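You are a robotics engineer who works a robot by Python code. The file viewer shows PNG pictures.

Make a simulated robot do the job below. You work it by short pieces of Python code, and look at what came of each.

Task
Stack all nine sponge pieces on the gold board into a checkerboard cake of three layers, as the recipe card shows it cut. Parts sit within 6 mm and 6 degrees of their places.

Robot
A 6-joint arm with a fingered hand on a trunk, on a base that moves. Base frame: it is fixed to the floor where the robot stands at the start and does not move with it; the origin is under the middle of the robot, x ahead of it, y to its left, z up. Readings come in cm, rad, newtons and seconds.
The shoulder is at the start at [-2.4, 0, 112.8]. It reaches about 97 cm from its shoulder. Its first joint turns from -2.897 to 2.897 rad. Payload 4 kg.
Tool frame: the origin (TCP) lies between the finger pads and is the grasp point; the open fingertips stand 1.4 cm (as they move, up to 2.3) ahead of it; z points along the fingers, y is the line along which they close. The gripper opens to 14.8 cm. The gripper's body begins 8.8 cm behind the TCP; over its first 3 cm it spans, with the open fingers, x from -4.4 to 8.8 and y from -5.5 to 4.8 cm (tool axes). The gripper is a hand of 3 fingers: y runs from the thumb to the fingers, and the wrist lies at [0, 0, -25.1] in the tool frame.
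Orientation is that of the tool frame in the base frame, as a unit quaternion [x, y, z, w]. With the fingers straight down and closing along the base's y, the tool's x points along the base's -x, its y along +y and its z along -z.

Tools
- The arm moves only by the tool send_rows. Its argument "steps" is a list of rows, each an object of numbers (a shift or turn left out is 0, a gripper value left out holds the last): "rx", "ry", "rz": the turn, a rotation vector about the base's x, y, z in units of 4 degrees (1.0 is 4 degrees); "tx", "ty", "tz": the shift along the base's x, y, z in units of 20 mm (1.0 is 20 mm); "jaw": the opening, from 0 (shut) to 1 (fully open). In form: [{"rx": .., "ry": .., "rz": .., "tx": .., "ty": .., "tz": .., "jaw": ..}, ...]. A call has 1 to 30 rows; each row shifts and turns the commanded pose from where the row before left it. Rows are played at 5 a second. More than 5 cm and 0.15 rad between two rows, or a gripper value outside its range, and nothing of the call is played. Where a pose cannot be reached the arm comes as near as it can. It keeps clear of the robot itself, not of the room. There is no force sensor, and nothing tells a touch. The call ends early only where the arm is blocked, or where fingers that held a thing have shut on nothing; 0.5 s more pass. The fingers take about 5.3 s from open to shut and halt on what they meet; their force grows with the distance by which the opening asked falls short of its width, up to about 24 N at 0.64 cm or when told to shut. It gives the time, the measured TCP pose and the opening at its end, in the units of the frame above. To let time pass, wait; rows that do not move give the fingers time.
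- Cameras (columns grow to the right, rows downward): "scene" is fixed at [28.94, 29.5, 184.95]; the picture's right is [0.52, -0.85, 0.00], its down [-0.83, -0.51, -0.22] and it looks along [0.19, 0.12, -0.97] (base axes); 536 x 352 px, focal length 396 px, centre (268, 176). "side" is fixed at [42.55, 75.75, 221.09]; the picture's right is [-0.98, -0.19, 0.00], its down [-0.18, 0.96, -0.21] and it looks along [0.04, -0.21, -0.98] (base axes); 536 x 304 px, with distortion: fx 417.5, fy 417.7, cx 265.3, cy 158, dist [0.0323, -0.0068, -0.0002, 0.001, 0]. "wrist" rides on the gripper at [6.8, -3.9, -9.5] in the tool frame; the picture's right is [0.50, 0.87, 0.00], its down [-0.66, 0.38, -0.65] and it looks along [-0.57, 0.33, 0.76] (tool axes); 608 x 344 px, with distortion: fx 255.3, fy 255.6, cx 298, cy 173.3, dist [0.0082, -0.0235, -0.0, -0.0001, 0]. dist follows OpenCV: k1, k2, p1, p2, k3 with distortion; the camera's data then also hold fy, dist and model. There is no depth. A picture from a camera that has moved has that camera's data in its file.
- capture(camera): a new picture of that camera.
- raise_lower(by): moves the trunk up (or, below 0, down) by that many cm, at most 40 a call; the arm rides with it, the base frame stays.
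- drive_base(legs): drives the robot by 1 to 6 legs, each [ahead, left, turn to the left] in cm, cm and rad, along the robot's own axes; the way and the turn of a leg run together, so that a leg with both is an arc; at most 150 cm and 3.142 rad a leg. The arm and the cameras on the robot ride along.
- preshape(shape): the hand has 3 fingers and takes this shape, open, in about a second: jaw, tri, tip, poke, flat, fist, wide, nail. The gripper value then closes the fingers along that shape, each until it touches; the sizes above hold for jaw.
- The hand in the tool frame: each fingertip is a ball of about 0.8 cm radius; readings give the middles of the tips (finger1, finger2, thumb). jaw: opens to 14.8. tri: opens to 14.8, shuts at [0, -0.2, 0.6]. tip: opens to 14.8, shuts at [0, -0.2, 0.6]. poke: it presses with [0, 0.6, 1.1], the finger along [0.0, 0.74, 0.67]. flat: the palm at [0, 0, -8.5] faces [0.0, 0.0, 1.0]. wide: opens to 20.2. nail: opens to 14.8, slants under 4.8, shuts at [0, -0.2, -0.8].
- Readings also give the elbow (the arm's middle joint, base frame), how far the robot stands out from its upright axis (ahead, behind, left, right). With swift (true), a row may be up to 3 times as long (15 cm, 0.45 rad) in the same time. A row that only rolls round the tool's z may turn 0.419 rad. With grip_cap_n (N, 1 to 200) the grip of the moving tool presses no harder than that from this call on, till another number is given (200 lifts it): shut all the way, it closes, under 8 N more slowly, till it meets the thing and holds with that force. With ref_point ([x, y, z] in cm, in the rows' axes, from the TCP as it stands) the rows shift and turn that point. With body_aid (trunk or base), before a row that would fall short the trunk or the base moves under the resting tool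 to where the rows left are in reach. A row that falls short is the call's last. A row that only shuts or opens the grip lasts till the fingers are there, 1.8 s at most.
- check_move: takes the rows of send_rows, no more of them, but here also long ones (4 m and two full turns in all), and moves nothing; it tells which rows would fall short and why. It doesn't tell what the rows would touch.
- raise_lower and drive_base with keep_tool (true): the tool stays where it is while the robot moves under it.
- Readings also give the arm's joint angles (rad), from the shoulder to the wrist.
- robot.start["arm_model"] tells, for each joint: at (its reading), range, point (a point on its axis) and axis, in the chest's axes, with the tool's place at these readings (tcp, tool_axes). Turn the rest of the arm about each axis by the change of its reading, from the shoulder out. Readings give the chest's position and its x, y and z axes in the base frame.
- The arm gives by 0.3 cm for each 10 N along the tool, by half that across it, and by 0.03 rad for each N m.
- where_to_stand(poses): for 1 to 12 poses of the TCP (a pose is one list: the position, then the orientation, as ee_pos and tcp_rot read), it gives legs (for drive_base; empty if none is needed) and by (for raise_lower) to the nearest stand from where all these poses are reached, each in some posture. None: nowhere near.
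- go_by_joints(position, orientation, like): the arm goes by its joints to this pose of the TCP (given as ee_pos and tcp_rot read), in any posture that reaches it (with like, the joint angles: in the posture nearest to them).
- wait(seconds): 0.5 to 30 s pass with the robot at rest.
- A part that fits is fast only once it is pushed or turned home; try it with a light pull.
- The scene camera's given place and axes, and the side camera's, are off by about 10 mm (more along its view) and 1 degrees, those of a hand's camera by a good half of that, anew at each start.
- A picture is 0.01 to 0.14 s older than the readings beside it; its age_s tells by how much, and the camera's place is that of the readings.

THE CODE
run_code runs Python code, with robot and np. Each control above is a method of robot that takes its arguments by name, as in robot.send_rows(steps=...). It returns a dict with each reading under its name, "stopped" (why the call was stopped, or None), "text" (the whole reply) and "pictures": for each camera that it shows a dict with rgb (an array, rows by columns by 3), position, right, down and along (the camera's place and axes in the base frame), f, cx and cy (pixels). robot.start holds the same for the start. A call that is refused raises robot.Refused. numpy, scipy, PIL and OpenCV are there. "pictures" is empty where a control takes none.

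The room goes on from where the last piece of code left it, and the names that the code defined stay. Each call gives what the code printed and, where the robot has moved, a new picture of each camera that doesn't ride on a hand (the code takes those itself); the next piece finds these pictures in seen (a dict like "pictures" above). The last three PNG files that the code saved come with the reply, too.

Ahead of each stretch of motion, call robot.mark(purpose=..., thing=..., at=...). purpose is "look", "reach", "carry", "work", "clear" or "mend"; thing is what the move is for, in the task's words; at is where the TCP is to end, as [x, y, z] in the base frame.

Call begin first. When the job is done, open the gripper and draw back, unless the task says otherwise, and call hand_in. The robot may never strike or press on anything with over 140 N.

Request:
begin()

```text
The code runs in /workdir/runs/start0.
t: 0.0
ee_pos: [26.06, 42.56, 114.9]
tcp_rot: [0.0, 1.0, 0.0, 0.001]
grip_width: 14.81
shape: jaw
fingertips: [[7.14, 4.09, 0.62], [-7.09, 4.07, 0.6], [-0.01, -8.17, 0.55]]
joint angles: [-1.044, 0.298, 0.0, 1.497, -0.119, 1.279, -0.496]
elbow: [9.24, 12.79, 146.32]
trunk travel left (down, up): [-27.7, 4.0]
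robot x, y, heading: [0.09, -0.16, -0.001]
stands out: [34.4, 27.6, 47.8, 26.0]
chest position: [-5.41, -0.07, 113.14]
chest axes: [[0.9915, 0.0, -0.1301], [0.0, 1.0, 0.0], [0.1301, 0.0, 0.9915]]
at 0 s; pictures: scene, side
```

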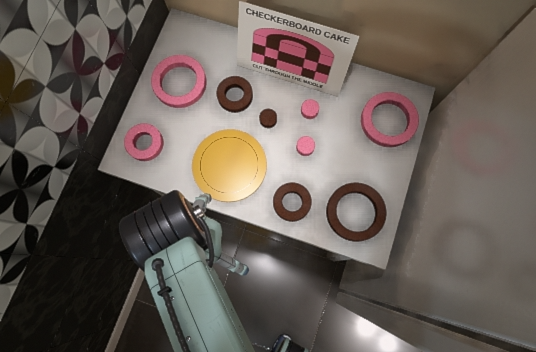

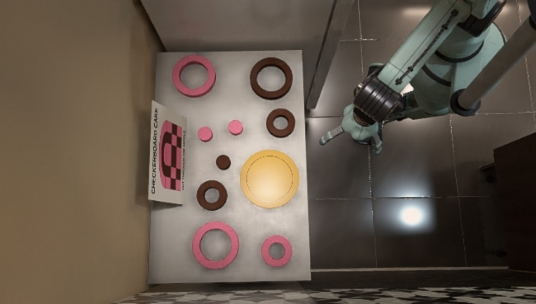

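```python
import cv2, json
from PIL import Image
s=robot.start
print({k:v for k,v in s.items() if k not in('pictures','text')})
P0={}
for c in ['scene','side','wrist']:
    r=robot.capture(camera=c)
    p=r['pictures'][c]; P0[c]=p
    print(c,{k:v for k,v in p.items() if k!='rgb'})
    Image.fromarray(p['rgb']).resize((p['rgb'].shape[1]*3,p['rgb'].shape[0]*3),Image.LANCZOS).save(f'{c}0.png')
```

```text
{'stopped': None, 't': 0.0, 'ee_pos': [26.06, 42.56, 114.9], 'tcp_rot': [0.0, 1.0, 0.0, 0.001], 'grip_width': 14.81, 'shape': 'jaw', 'fingertips': [[7.14, 4.09, 0.62], [-7.09, 4.07, 0.6], [-0.01, -8.17, 0.55]], 'joint angles': [-1.044, 0.298, 0.0, 1.497, -0.119, 1.279, -0.496], 'elbow': [9.24, 12.79, 146.32], 'trunk travel left (down, up)': [-27.7, 4.0], 'robot x, y, heading': [0.09, -0.16, -0.001], 'stands out': [34.4, 27.6, 47.8, 26.0], 'chest position': [-5.41, -0.07, 113.14], 'chest axes': [[0.9915, 0.0, -0.1301], [0.0, 1.0, 0.0], [0.1301, 0.0, 0.9915]], 'arm_model': {'at': [-1.04406, 0.29897, 0.0, 1.49819, -0.11816, 1.28002, -0.49637], 'range': [[-2.86234, 2.86234], [-1.46608, 2.05949], [0.0, 0.0], [0.03491, 2.56563], [-2.86234, 2.86234], [-2.00713, 2.00713], [-3.00197, 3.00197]], 'point': [[3.0, 0.0, -16.75], [3.0, 0.0, 0.0], [4.66, 2.86, 10.73], [10.37, 12.68, 34.66], [16.22, 22.73, 35.88], [27.73, 42.53, 30.6], [28.65, 42.53, 23.66]], 'axis': [[0.0, 0.0, -1.0], [-0.8644, 0.5027, 0.0], [0.0, 0.0, 0.0], [-0.8644, 0.5027, 0.0], [0.4899, 0.8424, -0.2246], [-0.8717, 0.4764, -0.1148], [0.1306, 0.0, -0.9914]], 'slides': [False, False, False, False, False, False, False], 'tcp': [31.01, 42.53, 5.75], 'tool_axes': [[-0.9914, 0.0002, -0.1306], [0.0002, 1.0, 0.0001], [0.1306, 0.0, -0.9914]]}}
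scene {'position': array([ 28.94,  29.5 , 184.95]), 'right': array([ 0.5217, -0.8531,  0.    ]), 'down': array([-0.8314, -0.5084, -0.2244]), 'along': array([ 0.1914,  0.1171, -0.9745]), 'f': 395.5, 'cx': 268.0, 'cy': 176.0, 'age_s': 0.05}
side {'position': array([ 42.55,  75.75, 221.09]), 'right': array([-0.9826, -0.1857,  0.    ]), 'down': array([-0.1816,  0.9606, -0.2103]), 'along': array([ 0.0391, -0.2066, -0.9776]), 'f': 417.5, 'cx': 265.3, 'cy': 158.0, 'fy': 417.7, 'dist': array([ 0.0323, -0.0068, -0.0002,  0.001 ,  0.    ]), 'model': 'radial', 'age_s': 0.069}
wrist {'position': array([ 19.5 ,  38.72, 124.23]), 'right': array([-4.995e-01,  8.663e-01,  2.000e-04]), 'down': array([0.655 , 0.3775, 0.6546]), 'along': array([ 0.567 ,  0.3271, -0.756 ]), 'f': 255.3, 'cx': 298.0, 'cy': 173.3, 'fy': 255.6, 'dist': array([ 0.0082, -0.0235, -0.    , -0.0001,  0.    ]), 'model': 'radial', 'age_s': 0.05}
at 0 s; pictures: scene0.png, side0.png, wrist0.png
```

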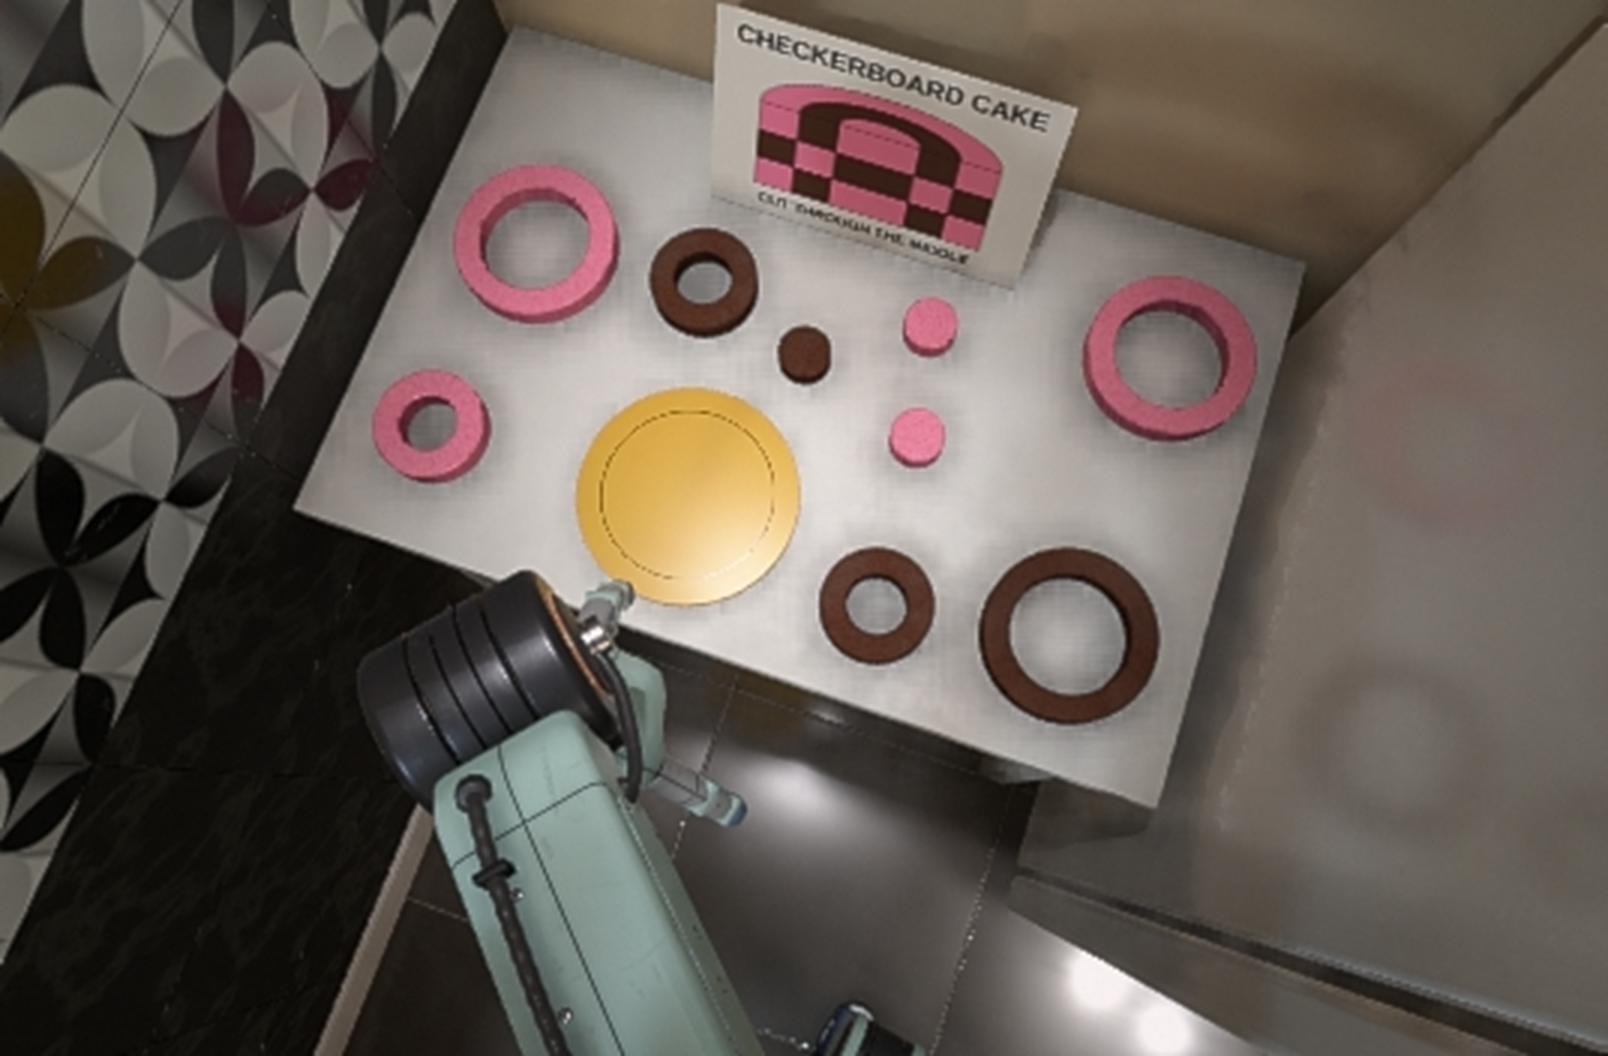

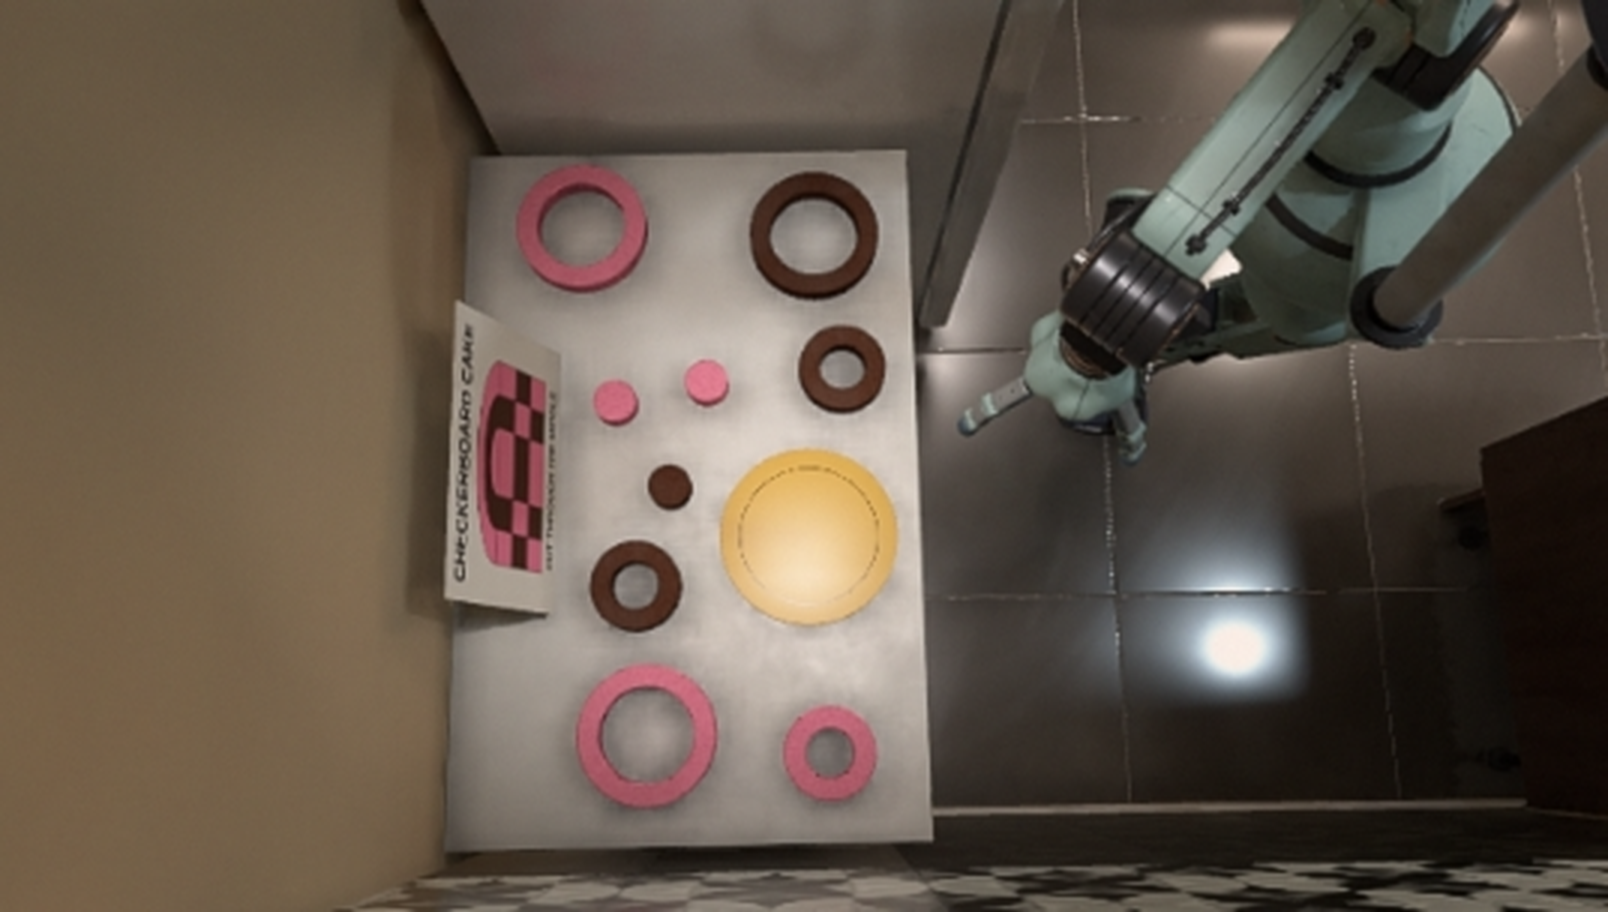

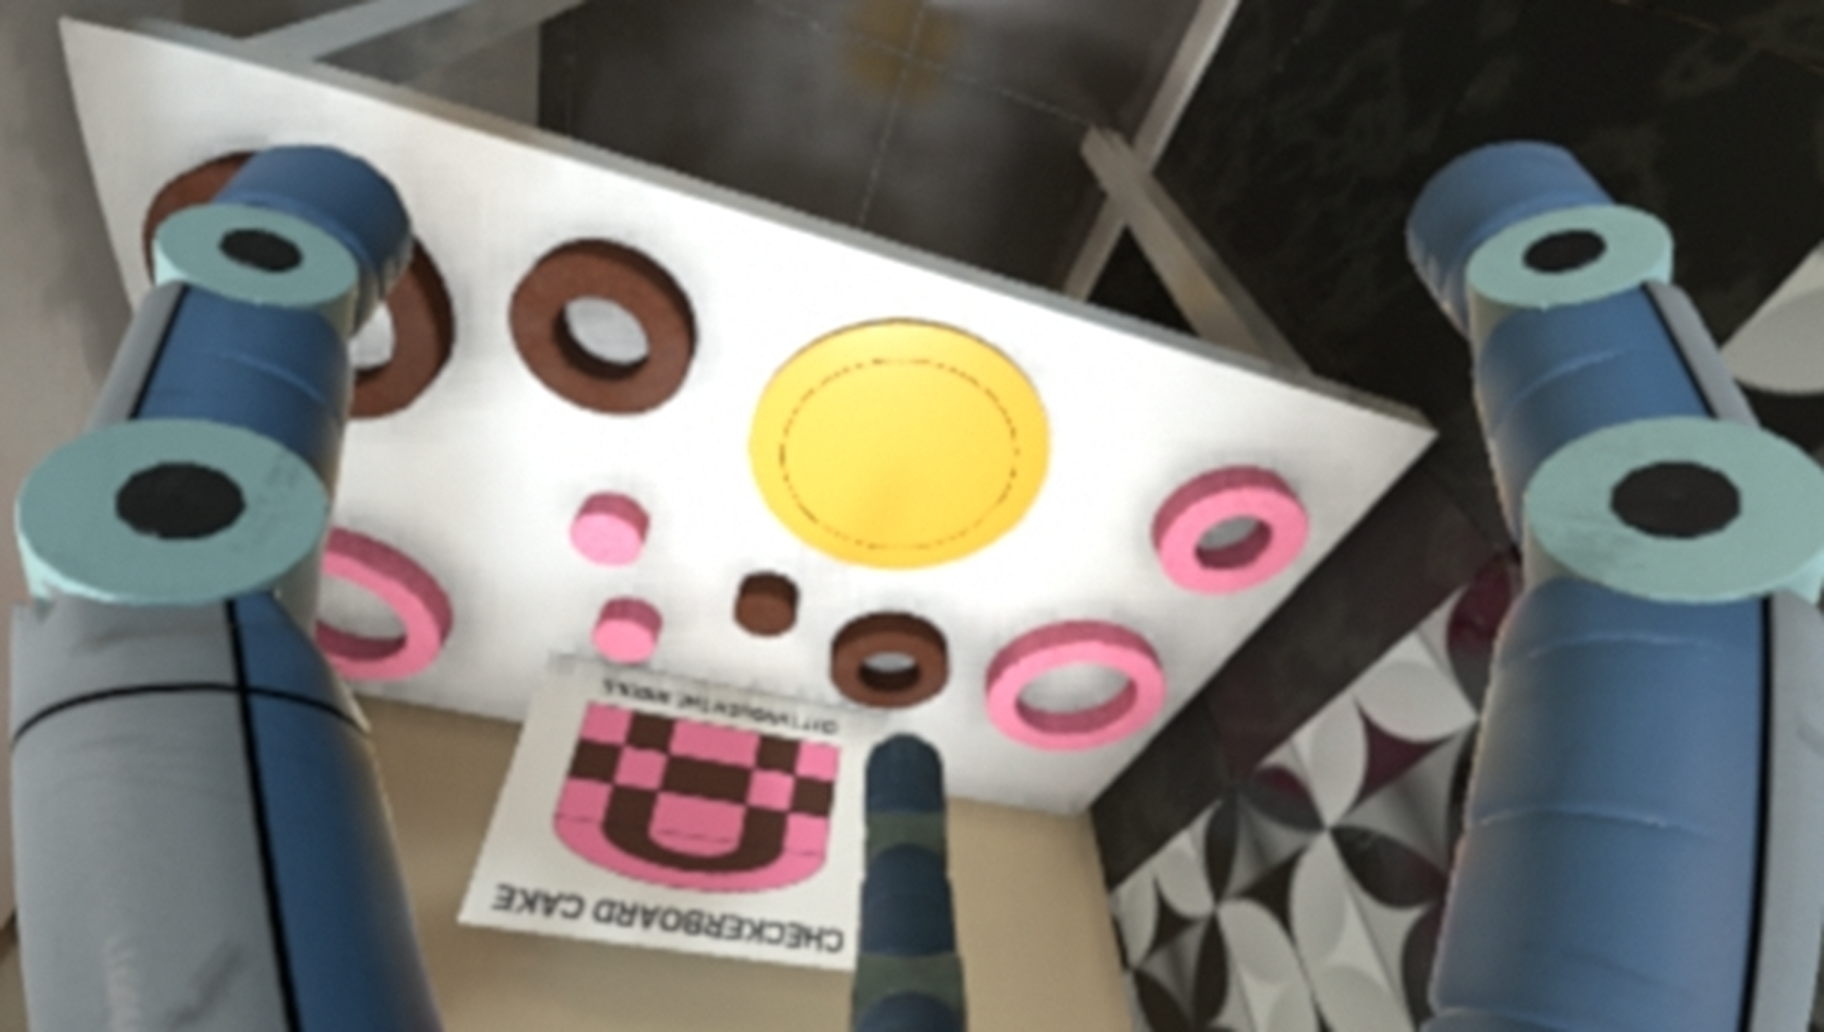

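```python
from scipy.spatial.transform import Rotation as Rot
from scipy.optimize import least_squares
def cam(p):
    R=np.array([p['right'],p['down'],p['along']],float)
    u,_,vt=np.linalg.svd(R); R=u@vt
    return dict(C=np.array(p['position'],float),R=R,K=np.array([[p['f'],0,p['cx']],[0,p.get('fy',p['f']),p['cy']],[0,0,1.]]),d=np.array(p.get('dist',np.zeros(5)),float),rgb=p['rgb'])
def proj(c,X):
    X=np.atleast_2d(X); q=(X-c['C'])@c['R'].T
    x=q[:,0]/q[:,2]; y=q[:,1]/q[:,2]; r2=x*x+y*y; k1,k2,p1,p2,k3=c['d']
    r2c=np.minimum(r2,2.6)
    f=1+k1*r2c+k2*r2c**2+k3*r2c**3
    xd=x*f+2*p1*x*y+p2*(r2+2*x*x); yd=y*f+p1*(r2+2*y*y)+2*p2*x*y
    K=c['K']; return np.stack([K[0,0]*xd+K[0,2],K[1,1]*yd+K[1,2]],1)
def ray(c,uv):
    uv=np.array(uv,float).reshape(-1,1,2)
    n=cv2.undistortPointsIter(uv,c['K'],c['d'],None,None,(3,50,1e-9)).reshape(-1,2) if hasattr(cv2,'undistortPointsIter') else cv2.undistortPoints(uv,c['K'],c['d']).reshape(-1,2)
    d=np.c_[n,np.ones(len(n))]@c['R']; return d/np.linalg.norm(d,axis=1)[:,None]
def onz(c,uv,z):
    d=ray(c,uv); return c['C']+d*((z-c['C'][2])/d[:,2])[:,None]
def tri(obs):
    A=np.zeros((3,3));b=np.zeros(3)
    for c,uv in obs:
        d=ray(c,uv)[0];M=np.eye(3)-np.outer(d,d);A+=M;b+=M@c['C']
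    X=np.linalg.solve(A,b)
    return X,[np.round(proj(c,X)[0]-uv,1) for c,uv in obs]
C0={k:cam(v) for k,v in P0.items()}
pts={'cFL':((295,511),(932,840),(1437,433)),'cFR':((1156,806),(905,151),(61,20)),'cBL':((513,29),(446,851),(1090,812)),'cBR':((1305,264),(471,157),None),
'board':((688,495),(809,537),(899,452)),
'PL1':((535,240),(647,737),(1078,692)),'PL2':((1172,353),(581,226),None),'BL':((1071,635),(814,232),None),
'PM':((429,424),(830,753),(1233,536)),'BM1':((703,279),(635,586),(890,667)),'BM2':((877,605),(843,366),(600,334)),
'BS':((804,351),(669,486),(766,610)),'PS1':((931,322),(615,400),(625,637)),'PS2':((917,434),(706,380),(607,538)),
'cardTL':((717,4),(445,598),None),'cardTR':((1077,108),(458,300),(460,921)),'cardBL':((712,195),(548,614),None),'cardBR':((1015,288),(562,353),(549,658))}
for k,v in pts.items():
    obs=[(C0[c],(np.array(u)+.5)/3-.5) for c,u in zip(['scene','side','wrist'],v) if u]
    X,e=tri(obs); print(k,X.round(1),e, tri(obs[:2])[0].round(1))
```

```text
cFL [26.6 82.3 83. ] [array([-4.1, -1.5]), array([ 0.6, -1.4]), array([-4.4, -1.1])] [26.5 82.8 79.7]
cFR [43.7  4.5 81.2] [array([-3.3,  0.6]), array([-2.6, -0.5]), array([-4.3, -3.7])] [43.4  4.5 82.1]
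cBL [76.5 93.6 82.8] [array([-4.3, -0.7]), array([1.3, 1.1]), array([-5.4, -0.2])] [77.6 93.5 81. ]
cBR [93.3 15.9 84.3] [array([-2.3,  1. ]), array([-1.1, -1.5])] [93.3 15.9 84.3]
board [45.7 53.2 82.4] [array([-3.7,  0.2]), array([-0.8, -0.2]), array([-4.2, -0.7])] [46.  52.8 81.3]
PL1 [58.4 77.9 84.7] [array([-3.8, -0.1]), array([-0. , -0.2]), array([-4. , -0.4])] [59.  77.8 83.2]
PL2 [78.5 22.4 85.7] [array([-2.6,  1.2]), array([-1.4, -1.7])] [78.5 22.4 85.7]
BL [52.  17.8 84.5] [array([-2.3,  1.3]), array([-1.4, -1.3])] [52.  17.8 84.5]
PM [38.9 75.7 84.9] [array([-3.9, -0.3]), array([ 0.3, -0.6]), array([-4.5, -0.3])] [39.2 75.8 82.9]
BM1 [63.2 62.4 84.8] [array([-3.4,  0. ]), array([-0.4,  0. ]), array([-3.6, -0.5])] [63.6 62.1 83.8]
BM2 [45.7 33.6 84.3] [array([-3.4,  0.2]), array([-1.5,  0.2]), array([-5.2, -2.1])] [45.7 33.1 84. ]
BS [62.  50.9 84.8] [array([-3.5,  0.3]), array([-0.9,  0.2]), array([-4.1, -0.5])] [62.3 50.5 84.2]
PS1 [70.1 42.5 85. ] [array([-3.5,  0.7]), array([-1.4,  0.3]), array([-4.4, -0.4])] [70.2 42.  85.2]
PS2 [60.5 38.3 84.9] [array([-3.4,  0.3]), array([-1.3,  0.4]), array([-4.9, -0.9])] [60.6 37.8 84.9]
cardTL [ 78.4  68.4 101.3] [array([-1. ,  0.7]), array([-0.8, -0.6])] [ 78.4  68.4 101.3]
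cardTR [ 84.4  39.5 102. ] [array([-3.7,  1.1]), array([-1.6,  0.5]), array([-4.8,  0.3])] [ 84.2  39.1 102.6]
cardBL [72.6 66.8 81.1] [array([-0.4,  0.3]), array([-0.4, -0.3])] [72.6 66.8 81.1]
cardBR [77.6 37.9 83.7] [array([-3.8,  0.5]), array([-1.5,  0.3]), array([-4.7, -0.6])] [77.6 37.4 83.9]
at 0 s; pictures: none, as the robot has not moved
```

```python
def crop(rgb,x0,y0,x1,y1,s,name,g=1.0):
    a=rgb[y0:y1,x0:x1]
    if g!=1: a=(255*(a/255.)**g).astype(np.uint8)
    Image.fromarray(a).resize(((x1-x0)*s,(y1-y0)*s),Image.BICUBIC).save(name)
crop(P0['scene']['rgb'],250,80,440,260,7,'a.png',0.7)
crop(P0['wrist']['rgb'],160,70,445,260,6,'b.png',0.8)
crop(P0['side']['rgb'],130,0,536,304,4,'c.png',0.5)
```

```text
at 0 s; pictures: a.png, b.png, c.png
```

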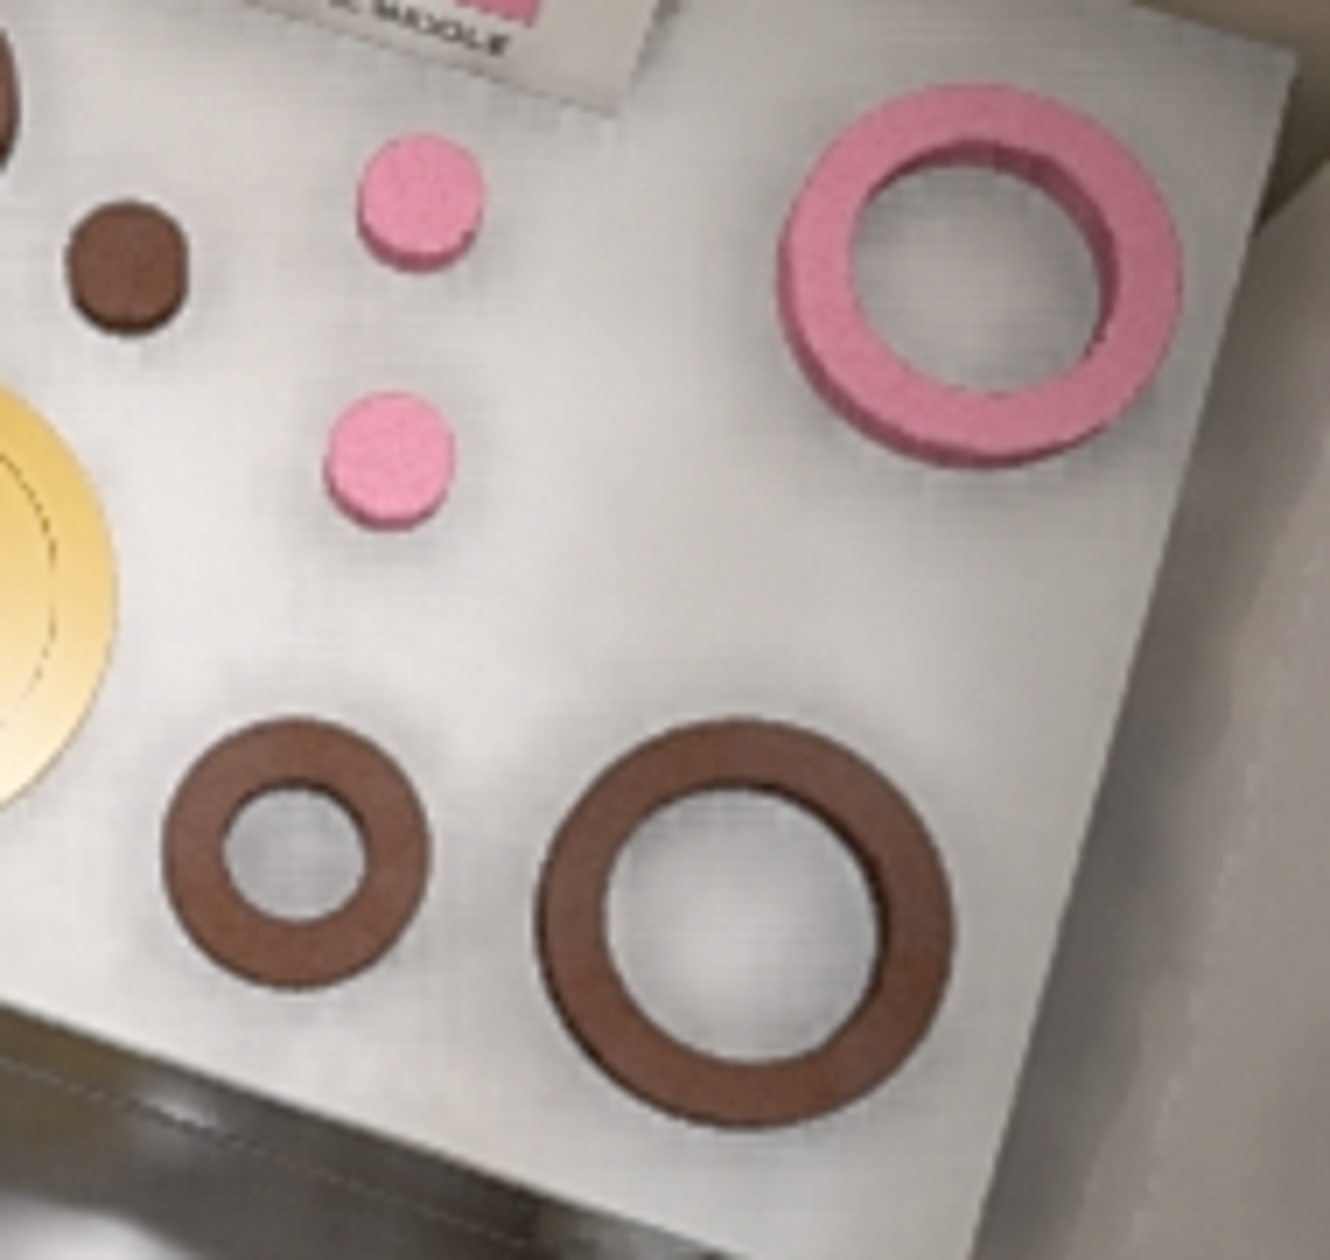

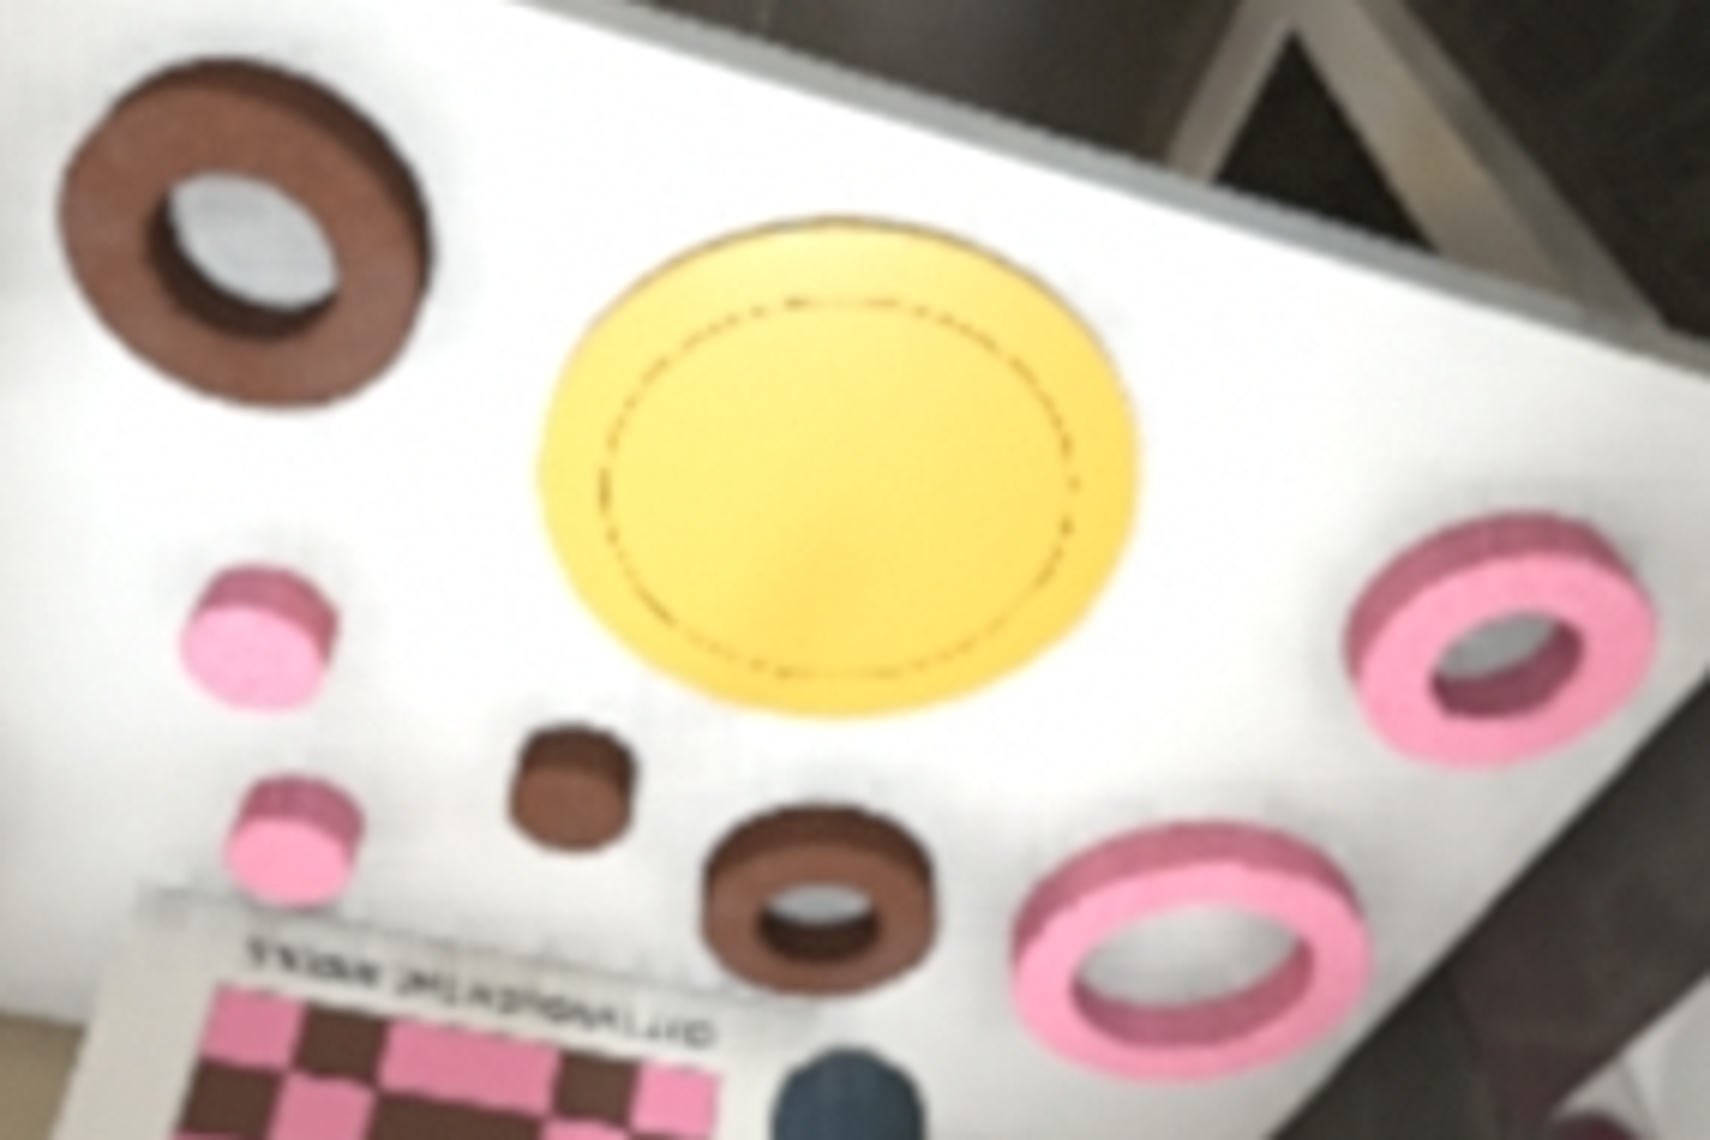

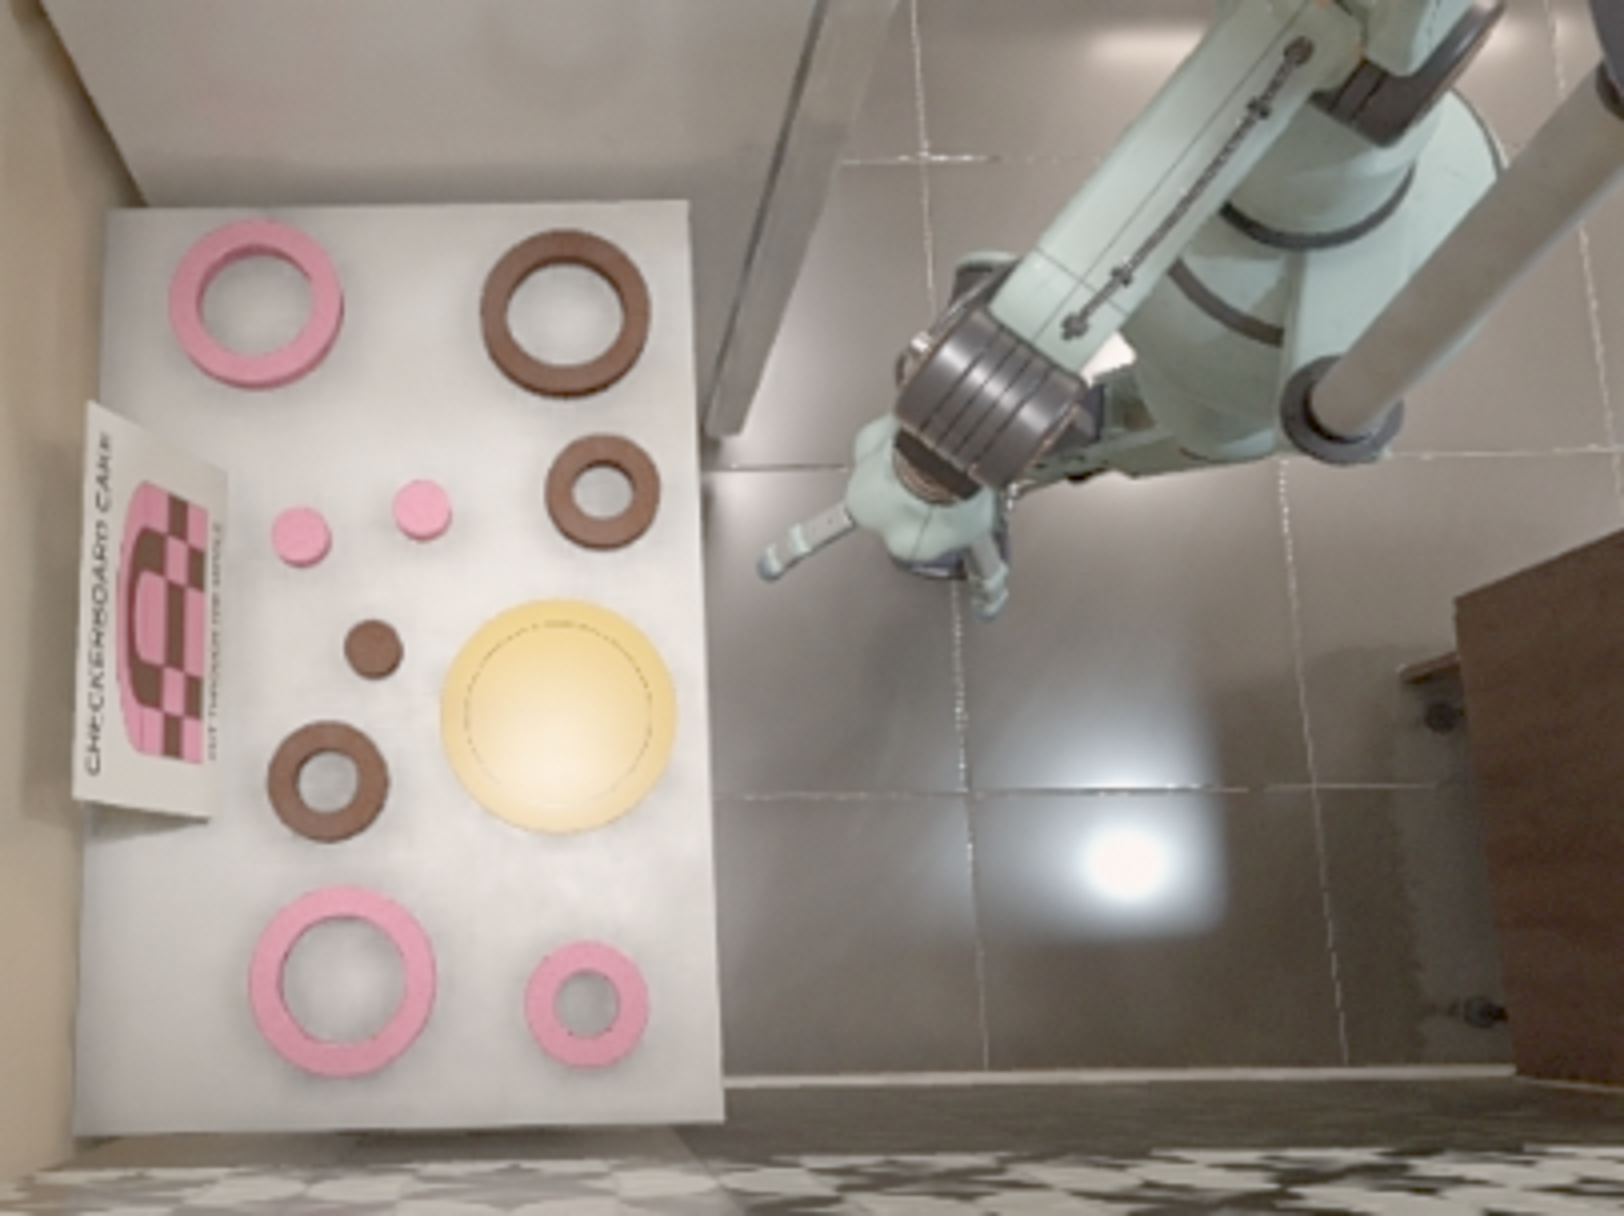

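```python
from scipy.ndimage import map_coordinates, gaussian_filter1d
PR={}  # name -> [value, prior mean, sigma]
def addp(n,v,s): PR[n]=[np.atleast_1d(np.array(v,float)).copy(),np.atleast_1d(np.array(v,float)).copy(),np.ones(np.size(v))*np.array(s,float)]
def V(): return {k:v[0] for k,v in PR.items()}
d1=np.radians(1)
addp('scene',np.zeros(6),[.7,.7,1.4,.7*d1,.7*d1,.7*d1]);addp('side',np.zeros(6),[.7,.7,1.4,.7*d1,.7*d1,.7*d1]);addp('wrist',np.zeros(6),[.4,.4,.7,.45*d1,.45*d1,.45*d1])
addp('zt',82,5);addp('H',2.7,1);addp('tb',.35,.3)
for n,v in dict(Lo=7.5,Li=5.2,Mo=4.9,Mi=2.6,So=2.3,Bo=9.7,Bc=7.7).items(): addp(n,v,1)
for n in ['scene','side','wrist']: addp('bias_'+n,0,.3)
names=['board','PL1','PL2','BL','PM','BM1','BM2','BS','PS1','PS2']
for k in names+['cFL','cFR','cBL','cBR']:
    obs=[(C0[c],(np.array(u)+.5)/3-.5) for c,u in zip(['scene','side','wrist'],pts[k]) if u]
    addp(k,tri(obs)[0][:2],20)
def corr(c,e):
    c=dict(c); c['C']=c['C']+c['R'].T@e[:3]; c['R']=Rot.from_rotvec(e[3:]).as_matrix()@c['R']; return c
def solve(fun,free,loss='linear'):
    idx={};n=0
    for k in free: idx[k]=slice(n,n+len(PR[k][0])); n+=len(PR[k][0])
    x0=np.concatenate([PR[k][0] for k in free]);m=np.concatenate([PR[k][1] for k in free]);sg=np.concatenate([PR[k][2] for k in free])
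    base=V()
    def f(x):
        v=dict(base); v.update({k:x[s] for k,s in idx.items()})
        return np.r_[fun(v),(x-m)/sg]
    r=least_squares(f,x0,x_scale=np.minimum(sg,1),max_nfev=25)
    cov=np.linalg.inv(r.jac.T@r.jac); sd=np.sqrt(np.diag(cov))
    for k,s in idx.items(): PR[k][0]=r.x[s].copy()
    return {k:sd[s] for k,s in idx.items()}
T0=Rot.from_quat(s['tcp_rot']).as_matrix(); tips0=np.array(s['fingertips'])@T0.T+s['ee_pos']
tipobs=[('scene',tips0[1],(np.array([622,593])+.5)/3-.5),('scene',tips0[2],(np.array([732,811])+.5)/3-.5),('side',tips0[1],(np.array([768,567])+.5)/4-.5+[130,0]),('side',tips0[0],(np.array([988,607])+.5)/4-.5+[130,0]),('wrist',tips0[1],(np.array([904,770])+.5)/3-.5)]
def ptres(v,w=1):
    cs={k:corr(C0[k],v[k]) for k in C0};o=[]
    for k in names+['cFL','cFR','cBL','cBR']:
        z=v['zt'][0]+(0 if k[0]=='c' else v['tb'][0] if k=='board' else 2.7)
        for c,u in zip(['scene','side','wrist'],pts[k]):
            if u: o.append((proj(cs[c],np.r_[v[k],z])[0]-((np.array(u)+.5)/3-.5))/(.4 if k[0]=='c' else .8/w))
    for c,X,u in tipobs: o.append((proj(cs[c],X)[0]-u)/(1. if c!='wrist' else 3))
    return np.concatenate(o)
sd=solve(ptres,['scene','side','wrist','zt']+names+['cFL','cFR','cBL','cBR'])
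np.set_printoptions(suppress=True,precision=3,linewidth=150)
for k in sd: print(k,PR[k][0],sd[k])
print(ptres(V()).round(1))
```

```text
scene [-0.592  0.037  0.573 -0.005  0.011 -0.004] [0.329 0.366 0.581 0.005 0.004 0.005]
side [0.315 0.341 0.004 0.003 0.006 0.01 ] [0.551 0.523 0.929 0.004 0.005 0.005]
wrist [ 0.154 -0.161  0.492  0.002  0.008  0.001] [0.178 0.165 0.226 0.003 0.005 0.004]
zt [82.005] [0.433]
board [45.73  53.912] [0.281 0.241]
PL1 [58.416 78.594] [0.416 0.434]
PL2 [78.791 23.684] [0.576 0.393]
BL [51.972 19.247] [0.358 0.336]
PM [38.978 76.515] [0.29  0.386]
BM1 [63.233 63.212] [0.429 0.339]
BM2 [45.56  34.447] [0.277 0.214]
BS [61.987 51.697] [0.408 0.279]
PS1 [70.239 43.341] [0.481 0.295]
PS2 [60.558 39.137] [0.395 0.256]
cFL [26.725 83.479] [0.272 0.417]
cFR [43.568  5.939] [0.307 0.392]
cBL [76.908 94.802] [0.582 0.591]
cBR [94.378 16.901] [0.711 0.463]
[ 0.2  0.8  0.1 -0.5  0.4  0.9 -0.4  0.6  0.2 -1.2  0.5  1.7 -0.4  0.  -0.1 -0.5  0.1 -0.2  0.4  0.   0.2  0.6  0.2 -0.7  0.6  1.1  0.2  0.3  0.3
 -0.9  0.7  1.   0.1  0.5  0.6  0.1 -0.1  0.7  0.2  0.5  0.3 -0.5  0.4  1.   0.3  0.6 -0.3 -0.3  0.5  0.4  0.4  0.3  0.1  0.1  0.3  0.2  1.1 -2.3
 -1.4  0.3  0.9 -2.6  0.7  0.1  0.1  0.1  0.5 -0.1 -2.1 -0.   0.7  1.4 -3.9 -0.4  0.1  0.4 -0.4  0.3 -0.4  0.8 -0.5 -1.   0.8 -0.  -0.3  0.4 -0.9
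 -0.3]
at 0 s; pictures: none, as the robot has not moved
```

```python
TYPE={'board':('Bo',None),'PL':('Lo','Li'),'BL':('Lo','Li'),'PM':('Mo','Mi'),'BM':('Mo','Mi'),'BS':('So',None),'PS':('So',None)}
def typ(n): return TYPE['board' if n.startswith('board') else n[:2]]
LEVEL={}   # instance -> layer index on the board (absent: on the table)
def pose_of(v,inst,view):
    # centre of the bottom face, axes (columns), height
    if inst.startswith('board'): return np.r_[v[inst],v['zt'][0]],np.eye(3),v['tb'][0]
    H=v['H'][0]
    if inst.endswith('_h'):
        p=v[inst]; A=view['T']@Rot.from_rotvec([p[3],p[4],0]).as_matrix()@np.diag([-1,1,-1.])
        return view['p']+view['T']@p[:3]-A[:,2]*H/2,A,H
    z=v['zt'][0]
    if inst in LEVEL: z+=v['tb'][0]+LEVEL[inst]*H
    return np.r_[v[inst],z],np.eye(3),H
def vcam(v,view):
    c=corr(view['c'],v[view['kind']])
    if view['id'] in v: c=corr(c,v[view['id']])
    return c
def circ(o,A,r,h,th): return o+np.c_[r*np.cos(th),r*np.sin(th),np.ones(len(th))*h]@A.T
def iscol(rgb,k):
    r,g,b=rgb[...,0],rgb[...,1],rgb[...,2]
    if k=='P': return (r>g*1.22)&(b>g*1.02)&(r>b*1.05)&(r>60)
    if k=='B': return (r>g*1.2)&(b<g*1.02)&(r<185)&(r>12)
    return (r>b*1.12)&(g>b*1.08)&(r>110)&(r>=g)
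def samp(img,uv): return np.stack([map_coordinates(img[...,i],[uv[...,1],uv[...,0]],order=1,mode='nearest') for i in range(3)],-1)
def edges(view,W=2.5,N=120):
    v=V();c=vcam(v,view);img=view['c']['rgb'].astype(float);h,w=img.shape[:2];E=[]
    th=np.arange(N)*2*np.pi/N
    for inst in view['objs']:
        o,A,H=pose_of(v,inst,view);col='G' if inst.startswith('board') else inst[0]
        cl=A.T@(c['C']-o)
        for rk,sg in zip(typ(inst),(1,-1)):
            if rk is None: continue
            r=v[rk][0]
            facing=sg*(np.cos(th)*cl[0]+np.sin(th)*cl[1]-r)>0
            top=(~facing).astype(float)
            X=circ(o,A,r,top*H,th); ok=((X-c['C'])@c['R'][2])>.55*np.linalg.norm(X-c['C'],axis=1)
            if sg<0:
                # other rim must not hide it
                loc=np.c_[r*np.cos(th),r*np.sin(th),top*H]; t=((1-top)*H-loc[:,2])/(cl[2]-loc[:,2])
                q=loc+(cl-loc)*t[:,None]; ok&=np.hypot(q[:,0],q[:,1])<r
            u=proj(c,X);tg=proj(c,circ(o,A,r,top*H,th+1e-3))-u;tg/=np.linalg.norm(tg,axis=1)[:,None]
            n=np.c_[tg[:,1],-tg[:,0]];out=proj(c,circ(o,A,r+.01*sg,top*H,th))-u;n*=np.sign((n*out).sum(1))[:,None]
            ok&=(u[:,0]>5)&(u[:,0]<w-6)&(u[:,1]>5)&(u[:,1]<h-6)
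            ts=np.arange(-W-4,W+4.01,.25);pr=samp(img,u[:,None]+n[:,None]*ts[None,:,None])
            g=np.linalg.norm(gaussian_filter1d(pr,2.5,axis=1,order=1)*np.array([.7,1,.5]),axis=2)*4
            UV=[];TP=[]
            for i in np.where(ok)[0]:
                j=16+np.argmax(g[i,16:-16])
                if j==16 or j==len(ts)-17 or g[i,j]<7: continue
                a,b,cc=g[i,j-1:j+2];t=ts[j]+.25*.5*(a-cc)/(a-2*b+cc)
                ci,co=pr[i,j-10],pr[i,j+12]
                if not iscol(ci,col) or iscol(co,col): continue
                if view['kind']=='wrist' and (co[2]>co[0]*1.15 or co[1]>co[0]*1.1): continue
                UV.append(u[i]+n[i]*t);TP.append(top[i])
            if len(UV)>5: E.append(dict(inst=inst,rk=rk,sg=sg,uv=np.array(UV),top=np.array(TP)))
    for e in E:
        e['n']=np.c_[cv2.undistortPoints(e['uv'].reshape(-1,1,2),c['K'],c['d']).reshape(-1,2),np.ones(len(e['uv']))]
    view['E']=E
def eres(v,view,split=False):
    c=vcam(v,view);o_=[]
    for e in view['E']:
        o,A,H=pose_of(v,e['inst'],view);r=v[e['rk']][0]
        d=e['n']@c['R']@A;cl=A.T@(c['C']-o);hh=e['top']*H
        q=cl+d*((hh-cl[2])/d[:,2])[:,None];th=np.arctan2(q[:,1],q[:,0])
        u=proj(c,circ(o,A,r,hh,th));tg=proj(c,circ(o,A,r,hh,th+1e-3))-u;tg/=np.linalg.norm(tg,axis=1)[:,None]
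        n=np.c_[-tg[:,1],tg[:,0]]
        o_.append(((e['uv']-u)*n).sum(1)-e['sg']*v['bias_'+view['kind']][0])
    return o_ if split else (np.concatenate(o_) if o_ else np.zeros(0))
def rob(r,s=.5): return np.sign(r)*s*np.sqrt(np.log1p((r/s)**2))
def overlay(view,name,s=3,box=None):
    v=V();c=vcam(v,view);im=cv2.resize(view['c']['rgb'],None,fx=s,fy=s,interpolation=cv2.INTER_CUBIC).copy()
    th=np.linspace(0,2*np.pi,120)
    for inst in view['objs']:
        o,A,H=pose_of(v,inst,view)
        for rk in typ(inst):
            if rk:
                for hh in (0,H):
                    X=circ(o,A,v[rk][0],hh,th);X=X[((X-c['C'])@c['R'][2])>.5*np.linalg.norm(X-c['C'],axis=1)]
                    if len(X):
                        for u in (proj(c,X)+.5)*s-.5: cv2.circle(im,tuple(int(round(a)) for a in u),1,(0,255,0) if hh else (0,200,255),-1)
    for e in view.get('E',[]):
        for u in (e['uv']+.5)*s-.5: cv2.circle(im,tuple(int(round(a)) for a in u),1,(255,0,0),-1)
    if box: im=im[box[1]*s:box[3]*s,box[0]*s:box[2]*s]
    Image.fromarray(im).save(name)
VIEWS=[dict(id='v_'+k,kind=k,c=C0[k],objs=list(names),p=np.array(s['ee_pos']),T=T0) for k in C0]
addp('v_wrist',np.zeros(6),[.05]*3+[.002]*3)
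dims=['zt','H','tb','Lo','Li','Mo','Mi','So','Bo']
def allres(v):
    o=[rob(eres(v,w))/.8 for w in VIEWS]
    for c,X,u in tipobs: o.append((proj(corr(C0[c],v[c]),X)[0]-u)/(1. if c!='wrist' else 3))
    return np.concatenate(o)
for it,W in enumerate([3.5,2.5,1.5]):
    for w in VIEWS: edges(w,W)
    sd=solve(allres,['scene','side','wrist','v_wrist']+dims+names+['bias_scene','bias_side','bias_wrist'])
for k in sd: print(k,PR[k][0],sd[k])
for w in VIEWS: r=eres(V(),w); print(w['id'],len(r),r.std(),np.median(abs(r)))
overlay(VIEWS[0],'a.png',4,(100,30,440,260));overlay(VIEWS[1],'b.png',4,(140,40,320,290));overlay(VIEWS[2],'c.png',4,(30,30,450,270))
```

```text
scene [-0.654 -0.194  0.91  -0.001  0.01  -0.006] [0.185 0.234 0.549 0.002 0.002 0.005]
side [ 0.51  -0.329  0.193  0.009  0.006  0.004] [0.395 0.342 0.88  0.003 0.003 0.005]
wrist [-0.03  -0.143  0.498 -0.001  0.003  0.   ] [0.12  0.146 0.195 0.002 0.004 0.004]
v_wrist [ 0.005 -0.001  0.002 -0.     0.     0.   ] [0.049 0.05  0.05  0.002 0.002 0.002]
zt [82.429] [0.392]
H [2.462] [0.049]
tb [0.427] [0.079]
Lo [7.391] [0.065]
Li [5.12] [0.049]
Mo [4.875] [0.046]
Mi [2.61] [0.031]
So [2.381] [0.031]
Bo [9.943] [0.088]
board [45.724 53.954] [0.204 0.176]
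PL1 [58.582 78.495] [0.34  0.364]
PL2 [78.464 23.636] [0.463 0.321]
BL [51.823 19.423] [0.267 0.25 ]
PM [39.07  76.624] [0.23  0.315]
BM1 [63.263 63.219] [0.34  0.279]
BM2 [45.617 34.622] [0.197 0.154]
BS [61.934 51.695] [0.318 0.223]
PS1 [70.052 43.362] [0.381 0.244]
PS2 [60.38  39.152] [0.304 0.201]
bias_scene [0.034] [0.09]
bias_side [0.062] [0.071]
bias_wrist [-0.054] [0.12]
v_scene 1831 0.2856544479910082 0.12815410603225916
v_side 1870 0.3365497719132915 0.1287193181673607
v_wrist 1484 0.24722429300574764 0.1573914658728398
at 0 s; pictures: a.png, b.png, c.png
```

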